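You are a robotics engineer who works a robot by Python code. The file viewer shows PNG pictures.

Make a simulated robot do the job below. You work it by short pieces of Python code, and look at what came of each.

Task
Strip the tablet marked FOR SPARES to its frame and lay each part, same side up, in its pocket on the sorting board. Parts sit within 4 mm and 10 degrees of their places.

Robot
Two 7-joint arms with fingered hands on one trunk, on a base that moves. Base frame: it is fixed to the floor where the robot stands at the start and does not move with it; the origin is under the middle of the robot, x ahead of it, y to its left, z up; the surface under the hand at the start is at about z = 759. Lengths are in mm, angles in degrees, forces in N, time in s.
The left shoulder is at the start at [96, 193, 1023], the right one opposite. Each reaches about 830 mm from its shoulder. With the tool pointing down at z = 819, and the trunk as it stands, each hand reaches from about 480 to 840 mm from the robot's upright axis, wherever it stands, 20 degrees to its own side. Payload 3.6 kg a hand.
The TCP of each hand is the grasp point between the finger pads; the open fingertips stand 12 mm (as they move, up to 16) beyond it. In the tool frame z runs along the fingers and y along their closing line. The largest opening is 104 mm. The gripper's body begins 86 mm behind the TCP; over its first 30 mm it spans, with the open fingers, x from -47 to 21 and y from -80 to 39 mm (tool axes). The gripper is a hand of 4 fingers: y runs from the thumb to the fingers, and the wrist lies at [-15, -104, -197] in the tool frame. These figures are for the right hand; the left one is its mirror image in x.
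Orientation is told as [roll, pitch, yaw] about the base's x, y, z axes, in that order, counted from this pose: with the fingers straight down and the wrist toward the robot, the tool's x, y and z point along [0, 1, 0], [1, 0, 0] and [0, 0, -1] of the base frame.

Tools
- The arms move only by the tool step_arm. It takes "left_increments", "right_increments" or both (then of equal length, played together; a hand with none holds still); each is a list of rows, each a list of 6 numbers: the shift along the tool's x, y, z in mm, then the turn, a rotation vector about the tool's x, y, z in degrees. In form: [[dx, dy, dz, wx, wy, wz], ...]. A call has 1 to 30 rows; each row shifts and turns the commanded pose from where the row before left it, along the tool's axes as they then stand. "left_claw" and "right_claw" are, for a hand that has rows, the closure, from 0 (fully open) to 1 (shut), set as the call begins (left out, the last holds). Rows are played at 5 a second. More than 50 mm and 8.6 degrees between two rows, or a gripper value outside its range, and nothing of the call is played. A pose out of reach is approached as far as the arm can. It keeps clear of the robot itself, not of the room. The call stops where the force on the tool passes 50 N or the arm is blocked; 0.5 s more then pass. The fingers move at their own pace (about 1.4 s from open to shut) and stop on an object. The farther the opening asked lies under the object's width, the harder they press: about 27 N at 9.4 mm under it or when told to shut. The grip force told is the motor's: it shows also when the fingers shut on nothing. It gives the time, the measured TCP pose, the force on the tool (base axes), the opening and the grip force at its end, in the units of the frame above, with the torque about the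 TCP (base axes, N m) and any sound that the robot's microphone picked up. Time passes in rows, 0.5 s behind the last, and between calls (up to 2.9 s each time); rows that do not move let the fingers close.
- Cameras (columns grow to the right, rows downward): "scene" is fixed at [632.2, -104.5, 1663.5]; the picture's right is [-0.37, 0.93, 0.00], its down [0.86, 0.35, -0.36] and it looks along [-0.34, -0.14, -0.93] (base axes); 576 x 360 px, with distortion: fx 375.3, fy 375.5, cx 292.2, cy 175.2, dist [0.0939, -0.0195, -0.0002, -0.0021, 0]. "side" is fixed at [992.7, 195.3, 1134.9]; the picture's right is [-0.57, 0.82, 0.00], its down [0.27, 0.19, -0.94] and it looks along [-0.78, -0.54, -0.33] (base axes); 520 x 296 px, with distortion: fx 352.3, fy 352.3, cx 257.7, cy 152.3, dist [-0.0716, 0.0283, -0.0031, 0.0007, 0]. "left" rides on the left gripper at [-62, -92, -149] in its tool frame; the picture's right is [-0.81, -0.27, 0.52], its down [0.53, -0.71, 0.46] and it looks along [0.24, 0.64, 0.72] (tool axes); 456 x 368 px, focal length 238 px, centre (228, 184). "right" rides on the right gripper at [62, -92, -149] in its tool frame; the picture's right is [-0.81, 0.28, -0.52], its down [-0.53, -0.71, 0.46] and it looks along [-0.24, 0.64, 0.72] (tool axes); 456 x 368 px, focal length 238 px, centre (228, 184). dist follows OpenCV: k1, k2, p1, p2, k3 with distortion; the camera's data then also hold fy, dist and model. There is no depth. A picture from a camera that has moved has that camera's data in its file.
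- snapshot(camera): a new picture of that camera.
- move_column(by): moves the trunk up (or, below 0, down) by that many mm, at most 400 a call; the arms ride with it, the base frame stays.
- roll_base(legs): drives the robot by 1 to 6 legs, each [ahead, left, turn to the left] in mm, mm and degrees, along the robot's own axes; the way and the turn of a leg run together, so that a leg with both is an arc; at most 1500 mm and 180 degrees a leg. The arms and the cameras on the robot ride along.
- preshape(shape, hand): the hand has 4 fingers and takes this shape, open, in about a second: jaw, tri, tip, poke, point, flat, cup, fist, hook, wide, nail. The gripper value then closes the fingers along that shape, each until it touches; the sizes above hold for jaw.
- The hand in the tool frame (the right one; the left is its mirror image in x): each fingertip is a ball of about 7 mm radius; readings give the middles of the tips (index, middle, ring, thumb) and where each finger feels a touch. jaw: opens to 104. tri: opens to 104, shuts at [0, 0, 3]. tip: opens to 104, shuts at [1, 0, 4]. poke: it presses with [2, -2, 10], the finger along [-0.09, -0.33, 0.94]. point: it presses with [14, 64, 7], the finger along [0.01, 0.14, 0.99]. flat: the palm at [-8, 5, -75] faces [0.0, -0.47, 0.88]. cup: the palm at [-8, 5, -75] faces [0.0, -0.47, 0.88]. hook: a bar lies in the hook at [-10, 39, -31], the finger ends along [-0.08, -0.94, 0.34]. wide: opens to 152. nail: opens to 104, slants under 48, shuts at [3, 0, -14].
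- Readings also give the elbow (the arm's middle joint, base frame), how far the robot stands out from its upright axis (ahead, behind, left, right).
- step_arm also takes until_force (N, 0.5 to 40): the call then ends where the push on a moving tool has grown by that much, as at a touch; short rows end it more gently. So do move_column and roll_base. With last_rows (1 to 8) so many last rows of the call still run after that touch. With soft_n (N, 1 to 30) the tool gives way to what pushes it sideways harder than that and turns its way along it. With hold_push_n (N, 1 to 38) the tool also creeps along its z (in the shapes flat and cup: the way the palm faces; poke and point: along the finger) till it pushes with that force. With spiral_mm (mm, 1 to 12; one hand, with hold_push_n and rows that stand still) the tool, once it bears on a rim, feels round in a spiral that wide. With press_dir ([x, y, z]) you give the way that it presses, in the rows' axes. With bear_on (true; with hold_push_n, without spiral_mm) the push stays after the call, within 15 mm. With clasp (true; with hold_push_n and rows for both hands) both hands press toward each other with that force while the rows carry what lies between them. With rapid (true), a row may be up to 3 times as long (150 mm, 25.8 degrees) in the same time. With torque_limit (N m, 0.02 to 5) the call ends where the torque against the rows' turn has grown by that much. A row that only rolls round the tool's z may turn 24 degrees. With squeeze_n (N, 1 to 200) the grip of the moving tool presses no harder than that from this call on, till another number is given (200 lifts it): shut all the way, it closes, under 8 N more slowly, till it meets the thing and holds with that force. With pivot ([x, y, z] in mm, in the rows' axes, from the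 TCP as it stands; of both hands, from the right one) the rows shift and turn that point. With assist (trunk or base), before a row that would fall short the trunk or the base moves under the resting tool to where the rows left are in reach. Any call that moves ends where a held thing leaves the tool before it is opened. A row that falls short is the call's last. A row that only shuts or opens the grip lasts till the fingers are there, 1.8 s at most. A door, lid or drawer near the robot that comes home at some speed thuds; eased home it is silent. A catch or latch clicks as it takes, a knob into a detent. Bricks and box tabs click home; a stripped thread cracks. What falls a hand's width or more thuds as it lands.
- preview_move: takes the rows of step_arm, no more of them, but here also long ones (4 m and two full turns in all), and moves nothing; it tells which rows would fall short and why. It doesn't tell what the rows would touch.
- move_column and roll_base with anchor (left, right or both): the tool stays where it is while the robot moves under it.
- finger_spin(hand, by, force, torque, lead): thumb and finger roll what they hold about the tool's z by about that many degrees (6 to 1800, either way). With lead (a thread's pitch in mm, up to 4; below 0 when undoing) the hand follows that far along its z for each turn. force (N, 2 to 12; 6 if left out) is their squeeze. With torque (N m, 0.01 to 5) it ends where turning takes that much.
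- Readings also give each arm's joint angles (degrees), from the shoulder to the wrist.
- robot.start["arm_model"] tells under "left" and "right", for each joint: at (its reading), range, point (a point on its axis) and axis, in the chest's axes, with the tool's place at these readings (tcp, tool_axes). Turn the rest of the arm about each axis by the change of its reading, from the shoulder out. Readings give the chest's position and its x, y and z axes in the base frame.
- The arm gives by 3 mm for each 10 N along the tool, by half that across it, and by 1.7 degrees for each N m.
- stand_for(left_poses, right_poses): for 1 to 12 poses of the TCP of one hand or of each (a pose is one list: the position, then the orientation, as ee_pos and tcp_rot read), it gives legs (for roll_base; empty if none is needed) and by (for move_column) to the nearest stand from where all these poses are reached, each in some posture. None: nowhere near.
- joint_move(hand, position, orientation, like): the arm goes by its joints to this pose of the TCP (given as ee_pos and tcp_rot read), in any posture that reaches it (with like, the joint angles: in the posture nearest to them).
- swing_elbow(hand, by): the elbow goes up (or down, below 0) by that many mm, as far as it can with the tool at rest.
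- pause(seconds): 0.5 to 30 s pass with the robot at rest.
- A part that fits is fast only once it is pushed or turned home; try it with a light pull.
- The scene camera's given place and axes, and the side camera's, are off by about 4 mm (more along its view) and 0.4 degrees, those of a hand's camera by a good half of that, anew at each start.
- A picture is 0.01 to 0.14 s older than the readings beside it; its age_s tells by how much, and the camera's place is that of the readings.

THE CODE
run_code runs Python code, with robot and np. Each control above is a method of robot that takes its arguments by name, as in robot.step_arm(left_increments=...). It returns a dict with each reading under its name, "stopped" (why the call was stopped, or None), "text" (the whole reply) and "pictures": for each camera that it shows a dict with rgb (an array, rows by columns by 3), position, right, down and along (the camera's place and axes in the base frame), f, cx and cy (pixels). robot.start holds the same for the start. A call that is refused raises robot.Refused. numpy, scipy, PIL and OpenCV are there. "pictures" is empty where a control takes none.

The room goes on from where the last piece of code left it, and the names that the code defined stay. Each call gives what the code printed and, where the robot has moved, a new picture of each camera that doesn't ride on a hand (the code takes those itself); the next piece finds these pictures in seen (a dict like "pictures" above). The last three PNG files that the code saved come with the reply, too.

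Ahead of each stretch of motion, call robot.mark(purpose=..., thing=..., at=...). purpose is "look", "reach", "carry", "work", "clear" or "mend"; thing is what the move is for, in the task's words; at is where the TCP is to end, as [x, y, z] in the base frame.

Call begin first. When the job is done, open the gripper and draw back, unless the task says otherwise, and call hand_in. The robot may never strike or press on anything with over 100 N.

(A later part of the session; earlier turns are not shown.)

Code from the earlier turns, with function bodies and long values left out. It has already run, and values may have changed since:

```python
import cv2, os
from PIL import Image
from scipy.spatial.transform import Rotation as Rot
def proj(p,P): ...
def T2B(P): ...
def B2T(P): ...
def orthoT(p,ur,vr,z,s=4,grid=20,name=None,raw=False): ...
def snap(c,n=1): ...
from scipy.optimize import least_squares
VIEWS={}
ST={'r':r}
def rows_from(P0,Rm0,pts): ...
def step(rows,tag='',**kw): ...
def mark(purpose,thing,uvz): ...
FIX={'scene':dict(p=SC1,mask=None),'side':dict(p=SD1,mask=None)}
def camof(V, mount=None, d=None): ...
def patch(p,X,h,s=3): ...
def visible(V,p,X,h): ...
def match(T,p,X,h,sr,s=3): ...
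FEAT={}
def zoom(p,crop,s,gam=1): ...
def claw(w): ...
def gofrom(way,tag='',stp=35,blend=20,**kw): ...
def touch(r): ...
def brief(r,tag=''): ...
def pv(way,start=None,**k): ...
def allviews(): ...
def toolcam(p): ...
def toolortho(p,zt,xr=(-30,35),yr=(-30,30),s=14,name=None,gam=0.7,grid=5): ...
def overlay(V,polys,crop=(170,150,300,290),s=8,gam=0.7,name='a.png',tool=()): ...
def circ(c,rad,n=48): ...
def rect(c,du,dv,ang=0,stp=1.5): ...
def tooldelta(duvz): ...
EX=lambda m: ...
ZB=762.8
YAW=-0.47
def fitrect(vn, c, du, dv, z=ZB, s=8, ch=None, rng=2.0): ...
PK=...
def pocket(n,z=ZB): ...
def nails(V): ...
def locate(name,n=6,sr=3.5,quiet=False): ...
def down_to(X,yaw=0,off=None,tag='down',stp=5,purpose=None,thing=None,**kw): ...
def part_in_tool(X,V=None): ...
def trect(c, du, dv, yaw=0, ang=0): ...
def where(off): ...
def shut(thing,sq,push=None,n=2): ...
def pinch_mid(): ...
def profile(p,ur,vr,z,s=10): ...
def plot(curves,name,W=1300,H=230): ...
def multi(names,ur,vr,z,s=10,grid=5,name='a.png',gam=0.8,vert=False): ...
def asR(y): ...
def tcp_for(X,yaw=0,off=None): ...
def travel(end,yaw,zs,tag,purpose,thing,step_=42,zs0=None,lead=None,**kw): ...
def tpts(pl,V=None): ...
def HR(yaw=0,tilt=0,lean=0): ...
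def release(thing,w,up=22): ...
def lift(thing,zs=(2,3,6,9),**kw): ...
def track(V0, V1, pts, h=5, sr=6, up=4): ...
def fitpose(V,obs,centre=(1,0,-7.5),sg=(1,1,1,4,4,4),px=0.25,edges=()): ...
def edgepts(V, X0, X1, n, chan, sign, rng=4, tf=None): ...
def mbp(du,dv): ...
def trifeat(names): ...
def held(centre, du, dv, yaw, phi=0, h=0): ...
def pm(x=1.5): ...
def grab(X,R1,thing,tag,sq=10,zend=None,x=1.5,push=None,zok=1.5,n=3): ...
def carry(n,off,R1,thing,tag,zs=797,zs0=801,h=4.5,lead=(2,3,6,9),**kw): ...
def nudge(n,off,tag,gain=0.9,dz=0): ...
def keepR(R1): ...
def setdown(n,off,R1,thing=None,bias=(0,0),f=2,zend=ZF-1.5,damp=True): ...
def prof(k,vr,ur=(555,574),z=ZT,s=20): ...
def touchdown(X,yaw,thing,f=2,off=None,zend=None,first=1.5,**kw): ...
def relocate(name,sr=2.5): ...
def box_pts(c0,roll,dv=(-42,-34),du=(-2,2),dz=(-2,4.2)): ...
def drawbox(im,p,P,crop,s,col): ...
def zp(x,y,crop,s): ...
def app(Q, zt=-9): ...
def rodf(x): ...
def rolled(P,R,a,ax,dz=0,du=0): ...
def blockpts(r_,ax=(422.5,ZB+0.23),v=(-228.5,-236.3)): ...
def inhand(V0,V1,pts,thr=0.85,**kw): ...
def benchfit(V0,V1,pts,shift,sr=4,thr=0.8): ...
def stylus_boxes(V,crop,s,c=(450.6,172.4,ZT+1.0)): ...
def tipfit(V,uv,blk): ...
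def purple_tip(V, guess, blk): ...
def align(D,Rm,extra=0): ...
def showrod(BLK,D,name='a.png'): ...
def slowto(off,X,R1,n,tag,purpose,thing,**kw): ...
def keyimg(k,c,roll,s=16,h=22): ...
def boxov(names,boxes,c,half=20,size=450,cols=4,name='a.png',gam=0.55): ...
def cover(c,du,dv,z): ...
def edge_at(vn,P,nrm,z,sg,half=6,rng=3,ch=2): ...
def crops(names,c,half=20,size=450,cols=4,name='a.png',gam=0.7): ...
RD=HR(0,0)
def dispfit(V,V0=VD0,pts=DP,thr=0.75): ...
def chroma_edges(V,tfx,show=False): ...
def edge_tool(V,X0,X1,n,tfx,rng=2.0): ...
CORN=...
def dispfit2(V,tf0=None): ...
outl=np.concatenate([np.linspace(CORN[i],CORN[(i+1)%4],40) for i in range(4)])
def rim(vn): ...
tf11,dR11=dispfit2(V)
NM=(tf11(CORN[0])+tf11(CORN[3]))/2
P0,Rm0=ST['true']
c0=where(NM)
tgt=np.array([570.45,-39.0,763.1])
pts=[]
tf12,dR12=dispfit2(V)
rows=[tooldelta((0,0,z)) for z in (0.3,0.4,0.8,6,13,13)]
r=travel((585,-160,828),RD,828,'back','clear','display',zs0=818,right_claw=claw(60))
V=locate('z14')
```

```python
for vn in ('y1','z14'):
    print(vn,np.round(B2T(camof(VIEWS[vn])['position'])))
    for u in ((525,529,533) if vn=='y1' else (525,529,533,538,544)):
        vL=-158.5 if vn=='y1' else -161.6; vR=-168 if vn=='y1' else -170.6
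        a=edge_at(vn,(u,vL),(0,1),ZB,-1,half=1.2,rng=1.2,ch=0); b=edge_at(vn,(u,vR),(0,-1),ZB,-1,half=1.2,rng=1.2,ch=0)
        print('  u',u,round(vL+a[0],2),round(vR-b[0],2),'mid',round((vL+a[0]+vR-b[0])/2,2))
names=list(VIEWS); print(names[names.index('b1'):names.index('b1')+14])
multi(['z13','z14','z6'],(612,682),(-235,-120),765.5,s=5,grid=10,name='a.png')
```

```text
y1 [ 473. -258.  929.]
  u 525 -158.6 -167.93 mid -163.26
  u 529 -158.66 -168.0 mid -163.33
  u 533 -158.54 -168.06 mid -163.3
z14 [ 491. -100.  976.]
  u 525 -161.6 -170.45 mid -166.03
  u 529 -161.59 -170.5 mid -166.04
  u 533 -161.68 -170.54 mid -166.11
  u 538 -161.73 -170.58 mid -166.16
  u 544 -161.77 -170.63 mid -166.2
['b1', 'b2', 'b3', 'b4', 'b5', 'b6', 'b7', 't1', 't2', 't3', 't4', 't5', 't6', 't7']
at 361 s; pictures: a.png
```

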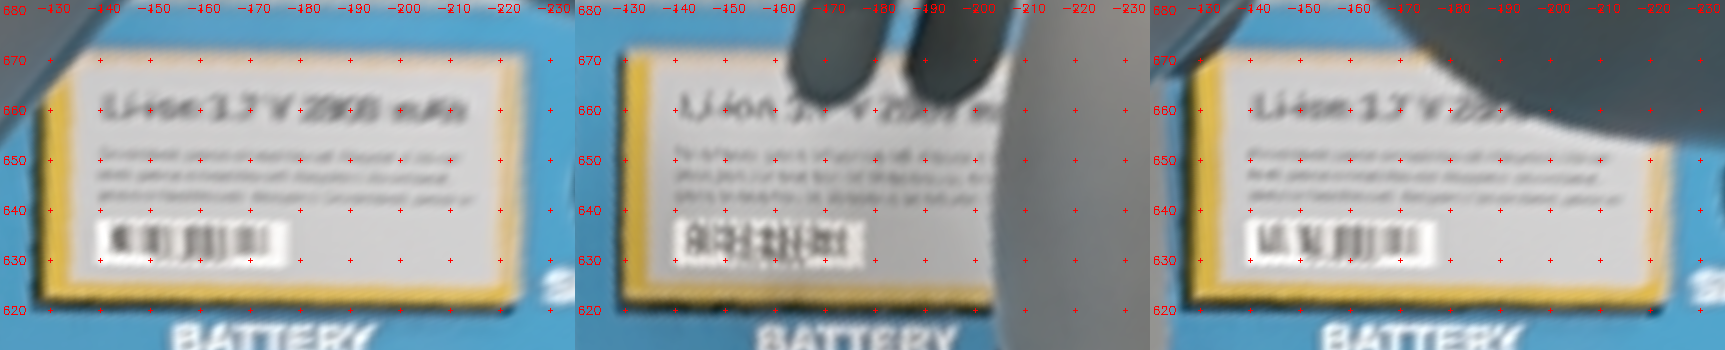

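```python
vs=[]
for k in names[names.index('b6'):]:
    p=camof(VIEWS[k]); uv=proj(p,T2B(np.array([[647,-178,765.5]])))[0]
    if 20<uv[0]<436 and 20<uv[1]<348 and np.linalg.norm(p['position']-T2B([647,-178,765]))<330: vs.append(k)
ims=[]
for k in vs:
    im=orthoT(camof(VIEWS[k]),(612,682),(-235,-120),765.5,2.6,0).copy(); cv2.putText(im,k,(3,14),0,0.5,(255,0,0),1); ims.append(im)
while len(ims)%6: ims.append(np.zeros_like(ims[0]))
Image.fromarray(np.vstack([np.hstack(ims[i:i+6]) for i in range(0,len(ims),6)])).save('a.png')
def tri(ref,X,h,views):
    p0=camof(VIEWS[ref]); X=np.array(X,float); T=patch(p0,X,h); ob=[(p0,proj(p0,T2B(X)),ref)]
    for k in views:
        if k==ref: continue
        p=camof(VIEWS[k]); Y,c=match(T,p,X,h,3.5)
        if c>0.88: ob.append((p,proj(p,T2B(Y)),k))
    s=least_squares(lambda x:np.concatenate([(proj(p,T2B(x))-uv)/0.2 for p,uv,_ in ob]),X,loss='soft_l1')
    print(np.round(s.x,2),'sd z',round(float(np.sqrt(np.linalg.inv(s.jac.T@s.jac)[2,2])),2),[o[2] for o in ob])
for X,h in [((629,-139.5,765.5),4),((637.5,-139.5,765.5),4),((633,-177,765.5),6),((660,-144,765.5),6),((660,-180,765.5),7),((660,-209,765.5),7),((643,-211,765.5),6),((625,-218,765.5),4)]:
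    tri('z13',X,h,vs)
```

```text
[ 629.34 -140.05  764.72] sd z 0.1 ['z13', 'b7', 'x4', 'x5', 'x6', 'y6', 'z6', 'z7', 'z8', 'z9', 'z10', 'z11', 'z12', 'z14']
[ 638.1  -140.07  764.66] sd z 0.13 ['z13', 'b7', 'x4', 'y1', 'y6', 'z6', 'z7', 'z8', 'z9', 'z12']
[ 633.54 -177.89  764.68] sd z 0.08 ['z13', 'x4', 'x5', 'x6', 'y1', 'y4', 'y5', 'y6', 'z6', 'z7', 'z8', 'z9', 'z10', 'z11', 'z12', 'z14']
[ 660.59 -144.77  764.66] sd z 0.12 ['z13', 'y1', 'y6', 'z6', 'z7', 'z8', 'z9', 'z10', 'z11', 'z12', 'z14']
[ 660.84 -181.04  764.68] sd z 0.17 ['z13', 'u6', 'x4', 'x5', 'x6', 'y1', 'y4', 'y5', 'y6']
[ 660.84 -210.35  764.58] sd z 0.19 ['z13', 'u4', 'u5', 'u6']
[ 643.7  -212.24  764.61] sd z 0.09 ['z13', 'u4', 'u5', 'u6', 'x4', 'x5', 'x6', 'y1', 'z6', 'z7', 'z8', 'z9', 'z10', 'z11', 'z12']
[ 624.97 -218.31  765.01] sd z 0.07 ['z13', 'u4', 'u5', 'u6', 'x4', 'x5', 'x6', 'y1', 'z6', 'z7', 'z8', 'z9', 'z10', 'z11', 'z12']
at 361 s; pictures: a.png
```

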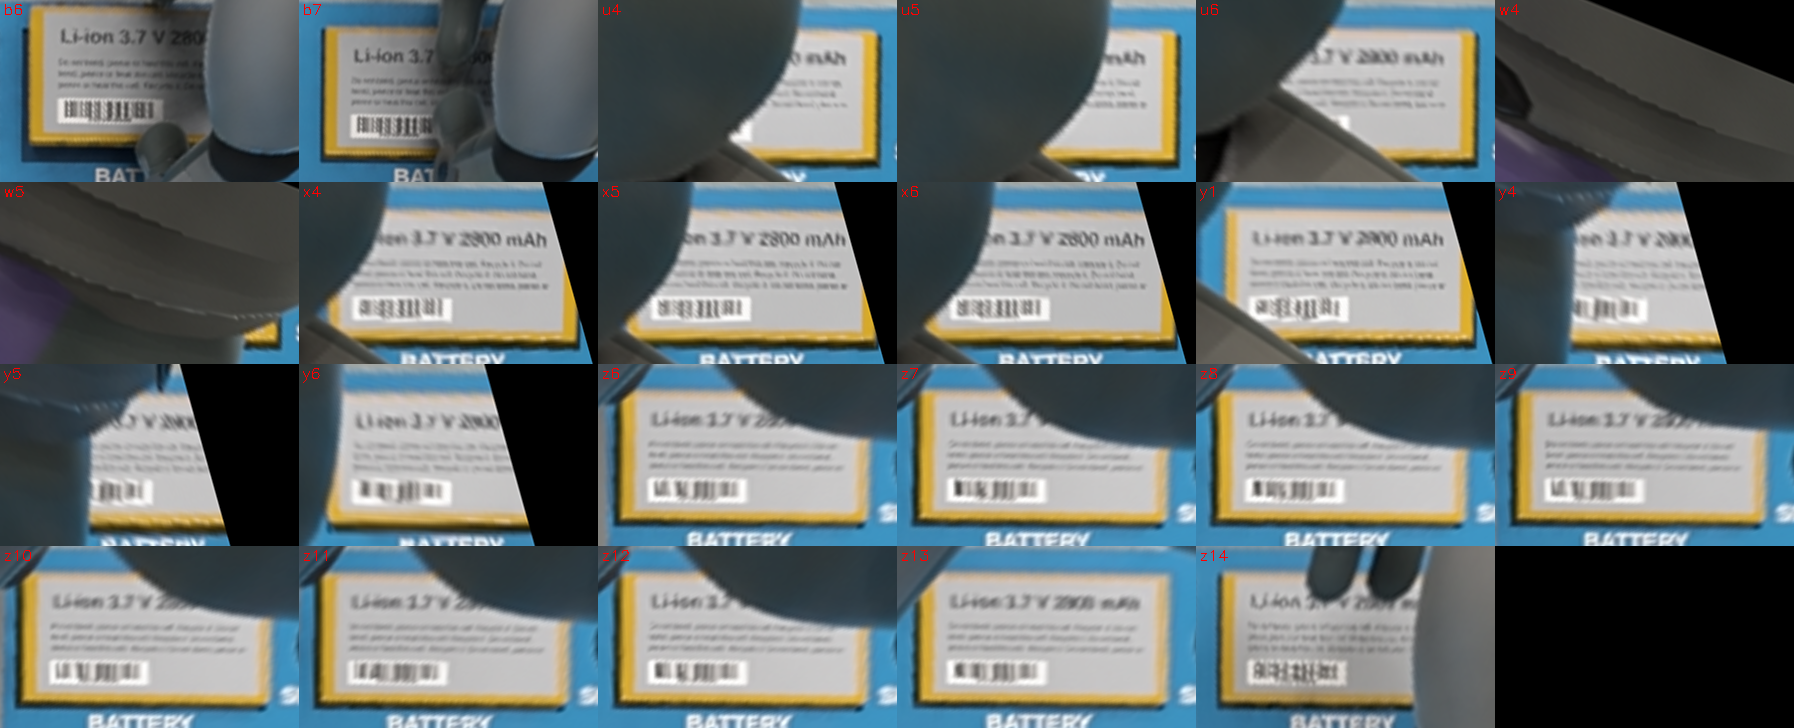

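```python
r=travel((450,-290,915),RD,900,'back','clear','sorting board',zs0=850,right_claw=0)
V=locate('z15')
Image.fromarray(zoom(V['p'],(0,60,456,368),3,1)).save('b.png')
FIX['tmp']=dict(p=snap('scene',8),d=FIX['scene']['d']); multi(['tmp'],(385,700),(-300,320),ZB+2,s=3,grid=0,name='a.png',gam=0.9); FIX.pop('tmp')
Image.fromarray(zoom(snap('side',8),(130,140,345,296),7,0.8)).save('c.png')
```

```text
back t 363.2 uvz [ 451.9 -289.8  915.6] rpy [-0.2 -0.1 -0.5] F [ 0.5  0.6 -0.5] w 97.2 grip 0.1 tips [8.6, 58.2, 2.2] [0.3, -59.4, 1.6] touch None 
locate z15 n 25 med 0.08 true [ 451.65 -290.96  915.08] [ 0.01  0.06 -0.38] cam-read [ 450.5 -289.9  914.9] read [ 451.9 -289.8  915.6]
at 367 s; pictures: scene, side, b.png, a.png, c.png
```

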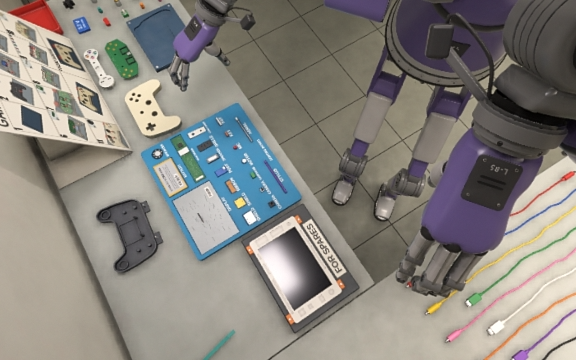

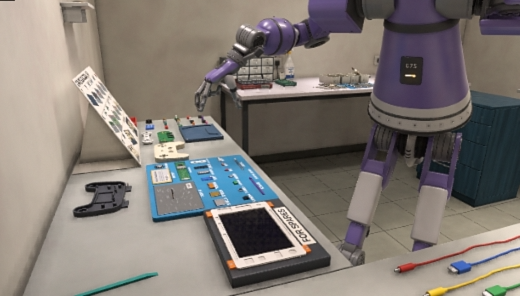

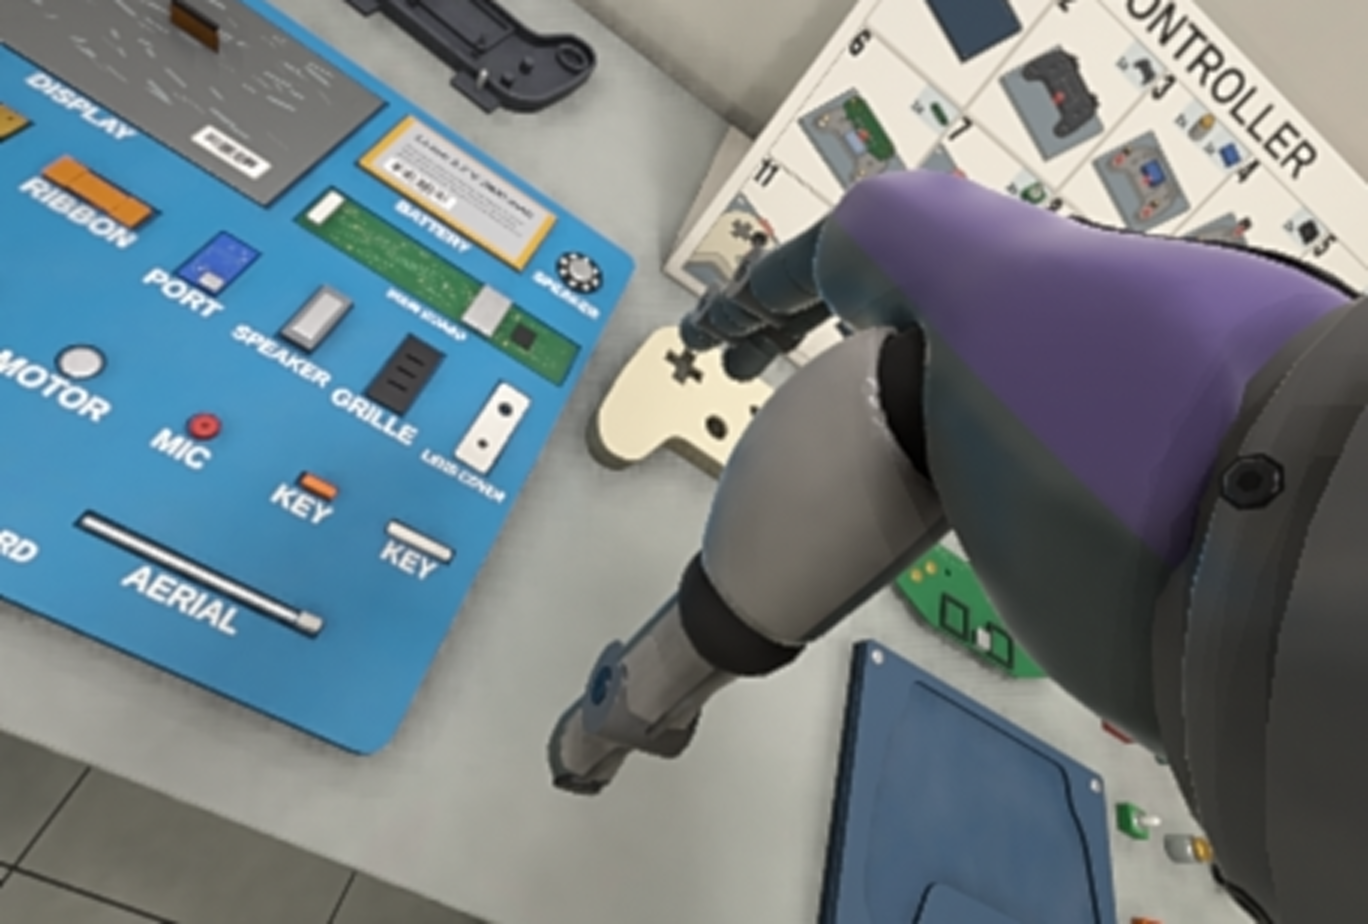

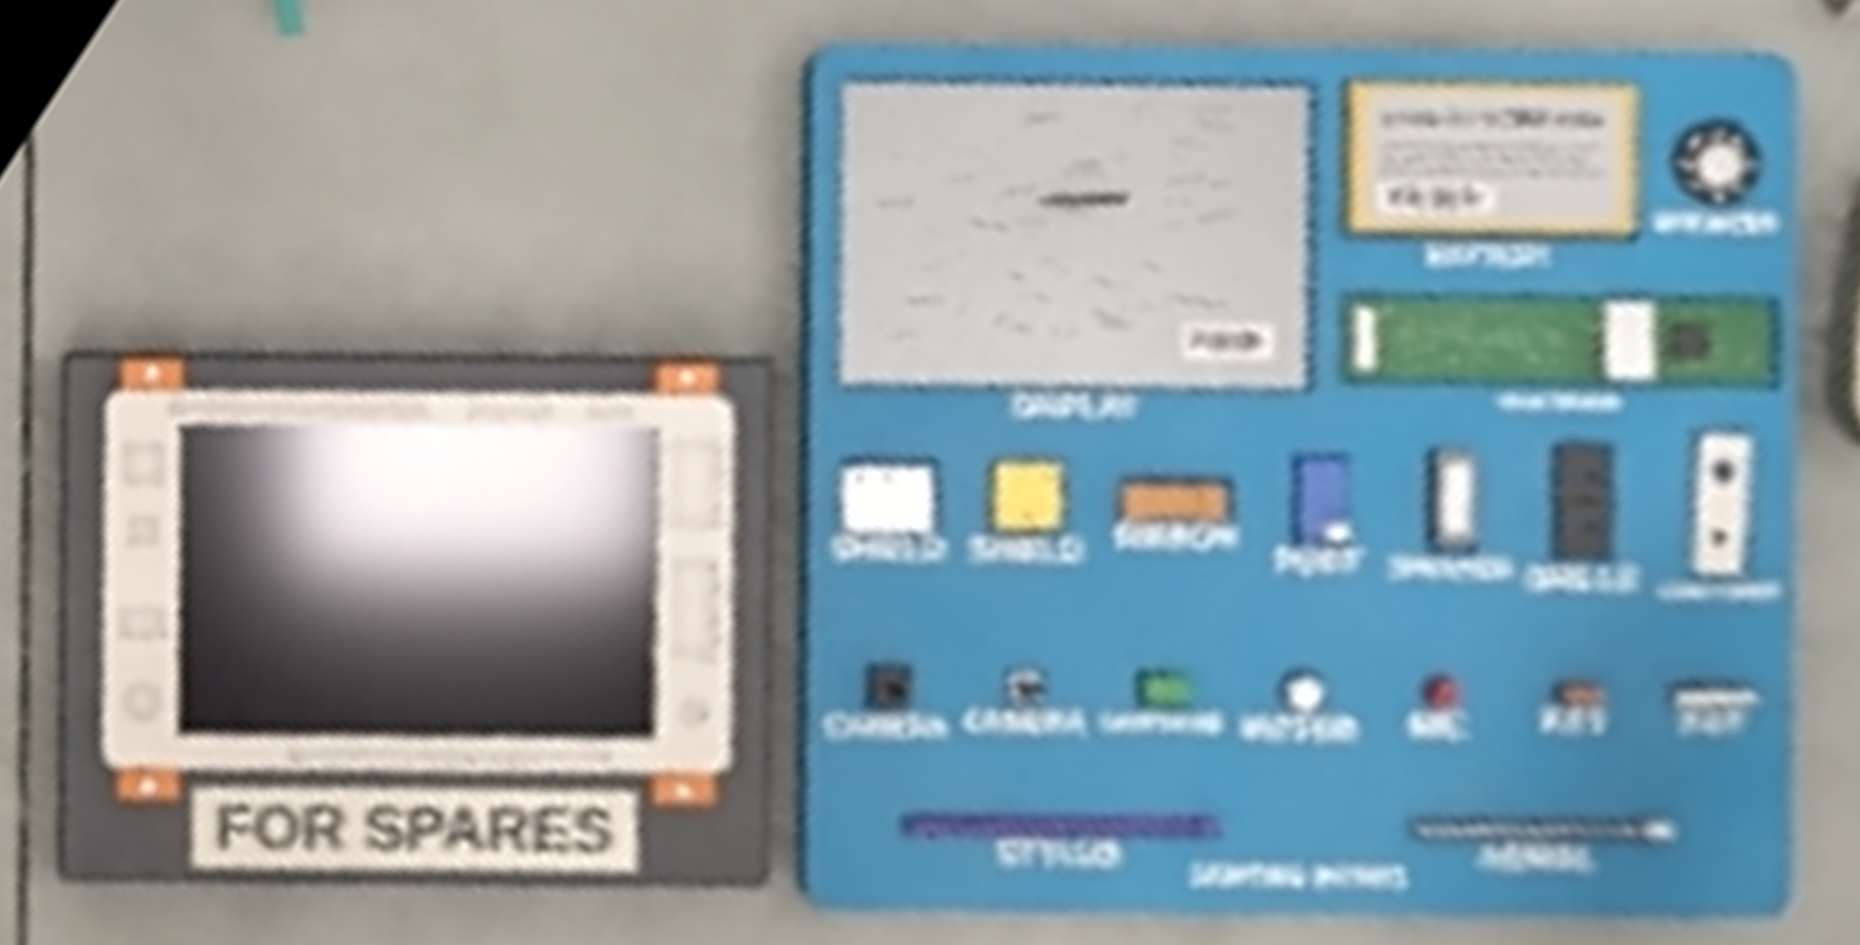

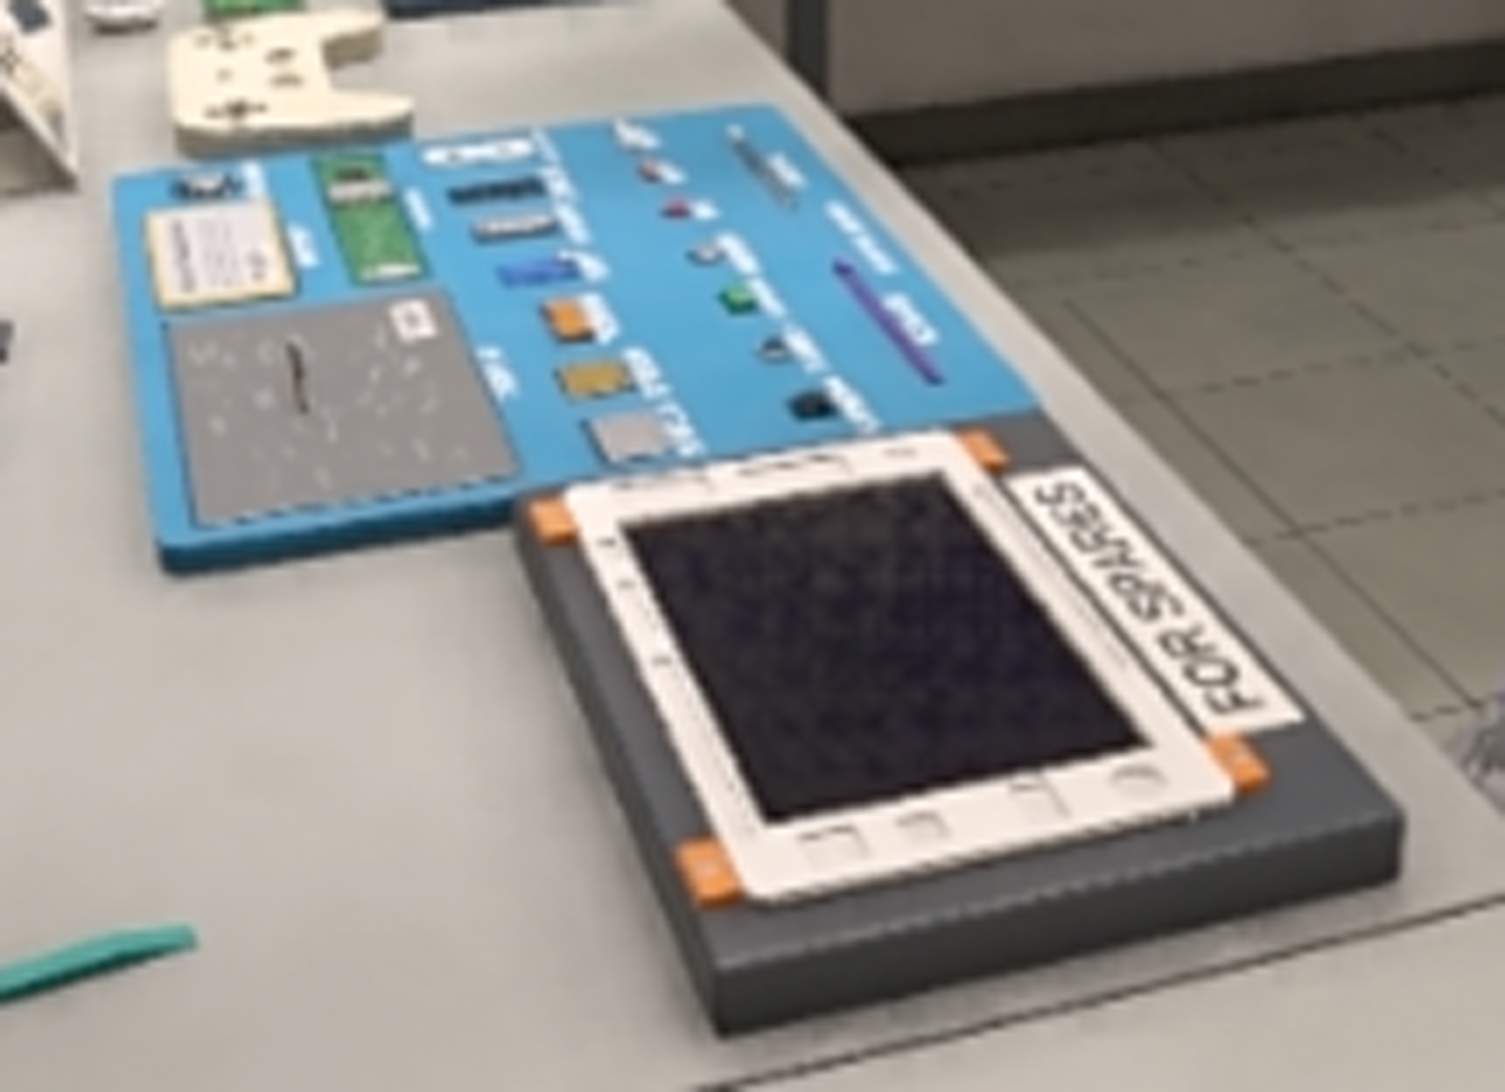

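```python
names=list(VIEWS); late=names[names.index('t5'):]
def good(c,maxd=330):
    out=[]
    for k in late:
        p=camof(VIEWS[k]); X=T2B([*c,764]); uv=proj(p,X)
        if 12<uv[0]<444 and 12<uv[1]<356 and np.linalg.norm(p['position']-X)<maxd and (X-p['position'])@p['along']>0 and visible(VIEWS[k],p,np.array([*c,764.]),8): out.append(k)
    return out
for n in ('ribbon','silver','gold','port','lens','grille'): print(n,good(PK[n][:2]))
multi(['z14','y1','z15'],(520,548),(-98,-48),ZB,s=12,grid=5,name='a.png')
boxov(['z14','y1','x6','z15'],[((526.4,541,-91.8,-54.2,ZB,ZB),(255,255,0))],np.array([533.7,-73,763]),half=24,name='b.png',gam=0.8)
```

```text
ribbon ['t5', 't6', 't8', 'u5', 'z14']
silver ['u1', 'u2', 'x2', 'x3', 'x4', 'x5', 'x6', 'z1', 'z2', 'z3', 'z4', 'z5', 'z13']
gold ['u4', 'u5', 'u6', 'x4', 'x5', 'x6', 'y1']
port ['t5', 't6', 't7', 't8', 'z14']
lens ['w1', 'w2', 'w3', 'w4', 'w5', 'z14']
grille ['y4', 'y5', 'y6', 'z14']
at 367 s; pictures: a.png, b.png
```

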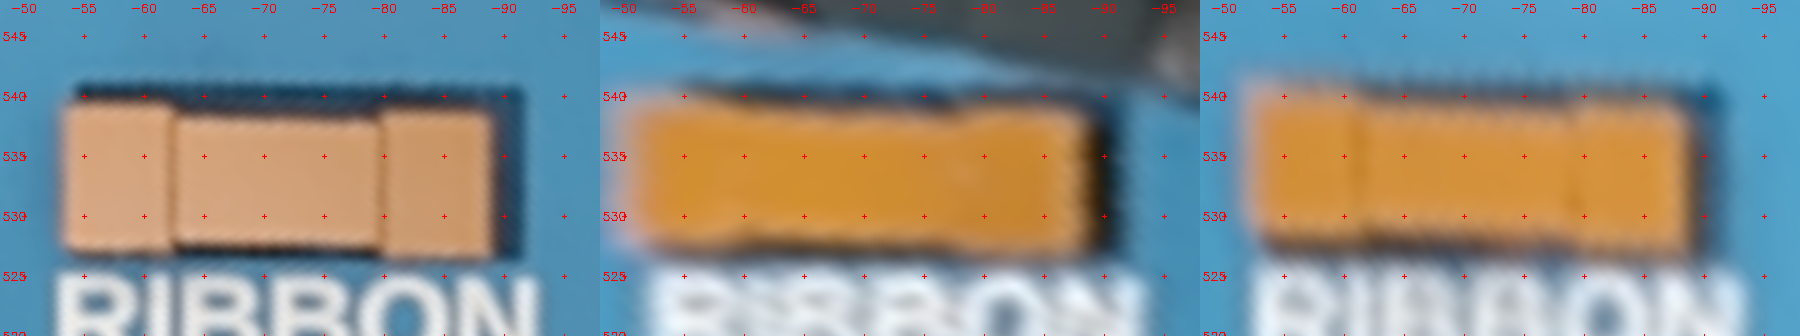

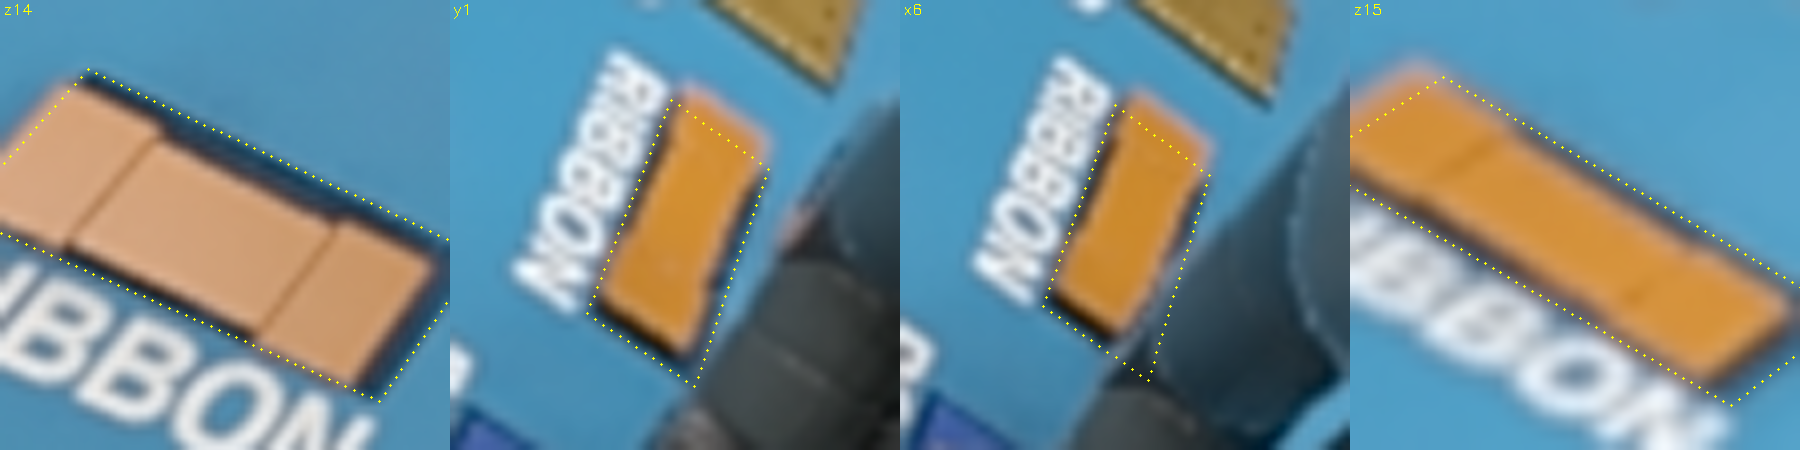

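```python
after=names[names.index('r11'):]
def seenin(c,lst,maxd=360,mg=10):
    out=[]
    for k in lst:
        p=camof(VIEWS[k]); X=T2B([*c,764]); uv=proj(p,X)
        if mg<uv[0]<456-mg and mg<uv[1]<368-mg and np.linalg.norm(p['position']-X)<maxd and (X-p['position'])@p['along']>0: out.append(k)
    return out
def sheet(vs,ur,vr,z,s,cols,name,grid=0):
    ims=[]
    for k in vs:
        p=camof(VIEWS[k]); im=orthoT(p,ur,vr,z,s,grid).copy(); c=B2T(p['position']); cv2.putText(im,f'{k} {c[0]:.0f},{c[1]:.0f}',(3,im.shape[0]-4),0,0.4,(255,255,0),1); ims.append(im)
    while len(ims)%cols: ims.append(np.zeros_like(ims[0]))
    Image.fromarray(np.vstack([np.hstack(ims[i:i+cols]) for i in range(0,len(ims),cols)])).save(name)
vs=seenin(PK['ribbon'][:2],after,300); print(len(vs))
sheet(vs,(522,546),(-97,-47),ZB,5,7,'a.png')
```

```text
55
at 367 s; pictures: a.png
```

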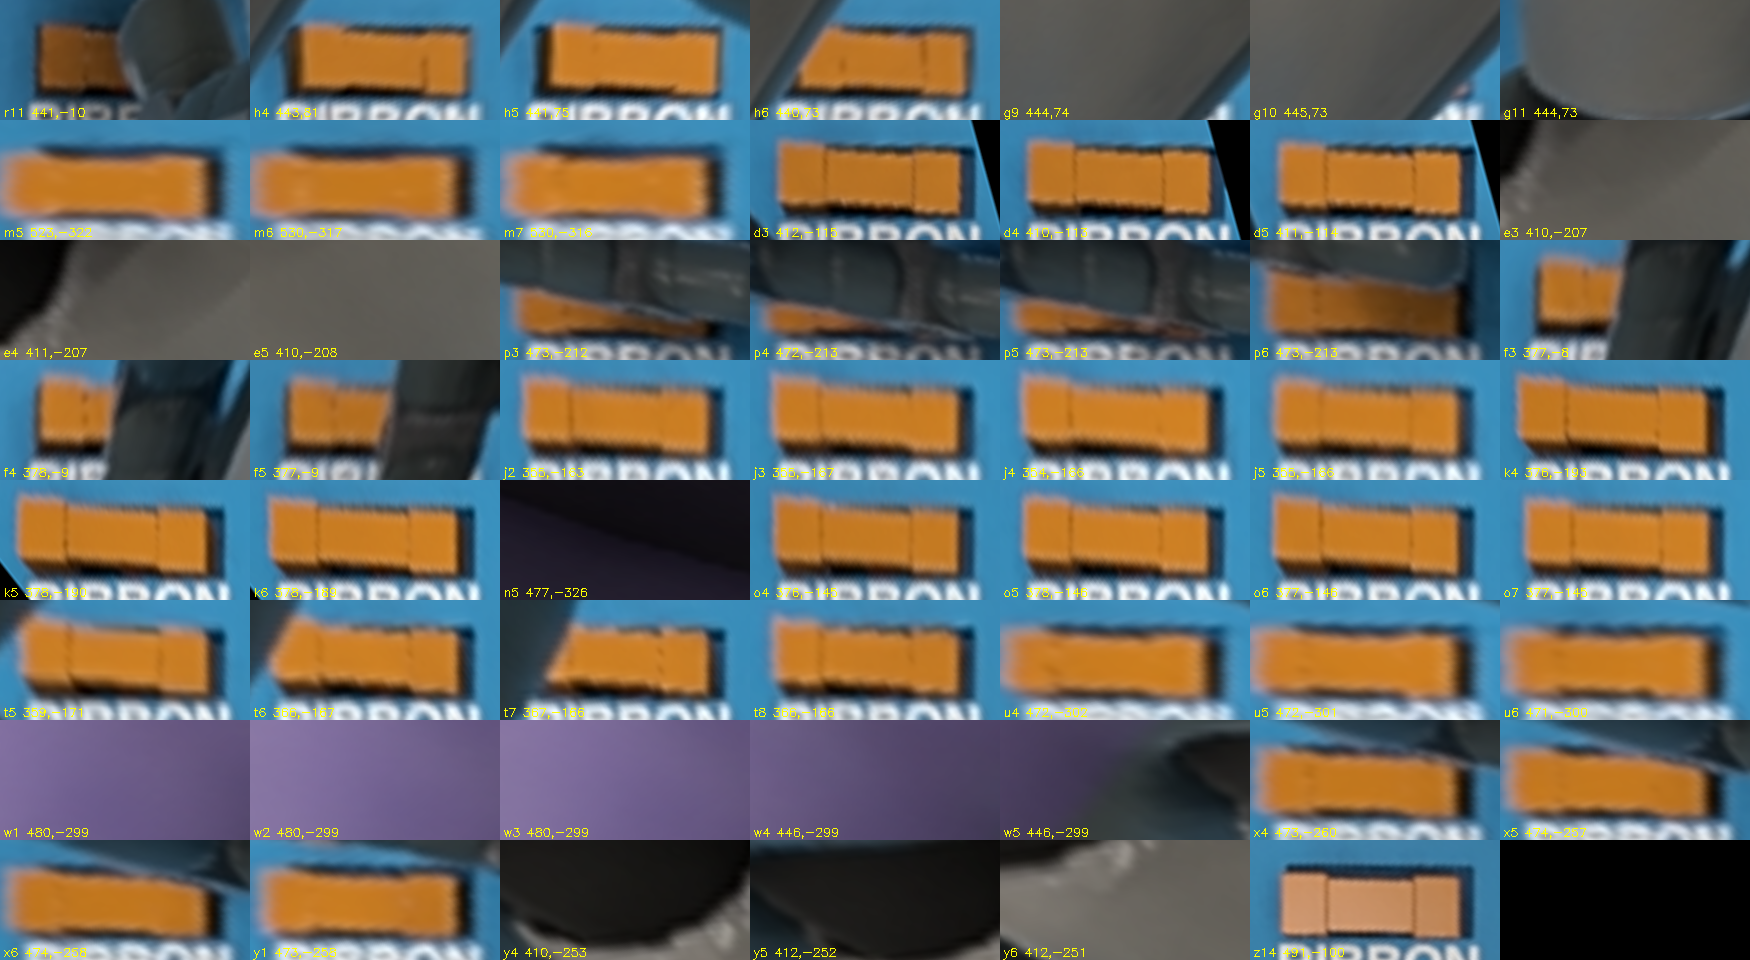

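```python
print(names)
RS=[k for k,F in FEAT.items() if k=='d_rspk']; print(FEAT['d_rspk']['X'])
PK2=dict(PK); PK2['rspk']=(*FEAT['d_rspk']['X'][:2],28,28)
since={}
for n in PK2:
    since[n]=None
def pickviews(n,t0,nv=6,maxd=340):
    u,v,du,dv=PK2[n]; lst=[k for k in names if VIEWS[k].get('t',0)>=t0]
    vs=seenin((u,v),lst,maxd,14); ur=(u-du/2-4,u+du/2+4); vr=(v-dv/2-4,v+dv/2+4)
    ims={k:orthoT(camof(VIEWS[k]),ur,vr,ZB+1,2,raw=True).astype(np.float32) for k in vs}
    ok=[]
    for k,im in ims.items():
        rim_=np.concatenate([im[-1:].reshape(-1,3)[:0],im[:2].reshape(-1,3),im[:,:2].reshape(-1,3),im[:,-2:].reshape(-1,3)])
        blue=(rim_[:,2]-rim_[:,0]>60).mean()
        if blue>0.72 and (im.sum(2)<5).mean()<0.01: ok.append(k)
    if not ok: return [],ur,vr
    d={k:(lambda c:(np.array([u,v])-c[:2])/(c[2]-ZB))(B2T(camof(VIEWS[k])['position'])) for k in ok}
    ch=[min(ok,key=lambda k:np.linalg.norm(d[k]))]
    while len(ch)<min(nv,len(ok)): ch.append(max(ok,key=lambda k:min(np.linalg.norm(d[k]-d[c]) for c in ch)))
    return ch,ur,vr
G={k:F.get('gone') for k,F in FEAT.items() if k.startswith('d_')}; print(G)
```

```text
['start', 'v1', 'v2', 'v3', 's1', 's2', 's3', 's4', 's5', 's6', 's7', 's8', 'r1', 'r2', 'r3', 'r4', 'r5', 'r6', 'r7', 'r8', 'r9', 'r10', 'r11', 'h1', 'h2', 'h3', 'h4', 'h5', 'h6', 'a1', 'a2', 'a3', 'a4', 'g1', 'g2', 'g3', 'g4', 'g5', 'g6', 'g7', 'g8', 'g9', 'g10', 'g11', 'm1', 'm2', 'm3', 'm4', 'm5', 'm6', 'm7', 'l1', 'l2', 'l3', 'l4', 'l5', 'l6', 'c1', 'c2a', 'c2b', 'c3', 'c4', 'c5', 'c6', 'd1', 'd2a', 'd2b', 'd3', 'd4', 'd5', 'e1', 'e2a', 'e2b', 'e3', 'e4', 'e5', 'p1', 'p2a', 'p2b', 'p3', 'p4', 'p5', 'p6', 'f1', 'f2a', 'f2b', 'f3', 'f4', 'f5', 'i1', 'i2', 'i3', 'i4', 'i5', 'i6', 'i7', 'i8', 'i9', 'j1', 'j2', 'j3', 'j4', 'j5', 'k1', 'k2', 'k2b',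 'k3', 'k4', 'k5', 'k6', 'n1', 'n2', 'n3', 'n4', 'n5', 'n6', 'n7', 'n8', 'o1', 'o2', 'o3', 'o4', 'o5', 'o6', 'o7', 'b1', 'b2', 'b3', 'b4', 'b5', 'b6', 'b7', 't1', 't2', 't3', 't4', 't5', 't6', 't7', 't8', 'u1', 'u2', 'u2b', 'u3', 'u4', 'u5', 'u6', 'w1', 'w2', 'w3', 'w4', 'w5', 'x1', 'x2', 'x3', 'x4', 'x5', 'x6', 'y1', 'y2', 'y3a', 'y3b', 'y4', 'y5', 'y6', 'z1', 'z2', 'z3', 'z4', 'z5', 'z6', 'z7', 'z8', 'z9', 'z10', 'z11', 'z12', 'z13', 'z14', 'z15']
[ 646.41801678 -253.48760359  760.24591333]
{'d_disp': None, 'd_sh1': 53.3, 'd_sh2': 81.1, 'd_rib': 41.5, 'd_spk': 318.5, 'd_gr': 296.3, 'd_lens': 112.5, 'd_cam1': 127.8, 'd_cam2': 141.1, 'd_ear': 182.1, 'd_mot': 154.7, 'd_mic': 322.3, 'd_rspk': 25.7, 'd_port': 167.7, 'd_bat': 268.7, 'd_mb': 97.6}
at 367 s; pictures: none, as the robot has not moved
```

```python
T0={'rspk':'s8','silver':'h6','gold':'g11','mb':'m7','lens':'l6','cam1':'c6','cam2':'d5','mot':'e5','port':'p6','ear':'f5','aerial':'j5','key2':'k6','key1':'w5','stylus':'t8','grille':'u6','mic':'y6','spk':'y1'}
def partsheet(ns,s,name,nv=6,H=230):
    rows=[]
    for n in ns:
        ch,ur,vr=pickviews(n,VIEWS[T0[n]]['t'],nv); ims=[]
        sc=min(s,310/(vr[1]-vr[0]),330/(ur[1]-ur[0]))
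        for k in ch:
            p=camof(VIEWS[k]); im=orthoT(p,ur,vr,ZB,sc,0); im=(255*(im/255.)**0.8).astype(np.uint8); c=B2T(p['position'])
            can=np.zeros((im.shape[0]+16,312,3),np.uint8); can[:im.shape[0],:im.shape[1]]=im[:,:312]
            d=(np.array(PK2[n][:2])-c[:2])/(c[2]-ZB)
            cv2.putText(can,f'{n} {k} du{d[0]:+.2f} dv{d[1]:+.2f}',(3,can.shape[0]-4),0,0.42,(255,255,0),1); ims.append(can)
        if not ims: print('none',n); continue
        while len(ims)<nv: ims.append(np.zeros_like(ims[0]))
        rows.append(np.hstack(ims))
    Image.fromarray(np.vstack(rows)).save(name)
partsheet(['silver','gold','port','grille','lens'],9,'a.png')
partsheet(['cam1','cam2','ear','mot','mic','rspk'],11,'b.png')
partsheet(['key1','key2','spk'],12,'c.png')
```

```text
at 367 s; pictures: a.png, b.png, c.png
```

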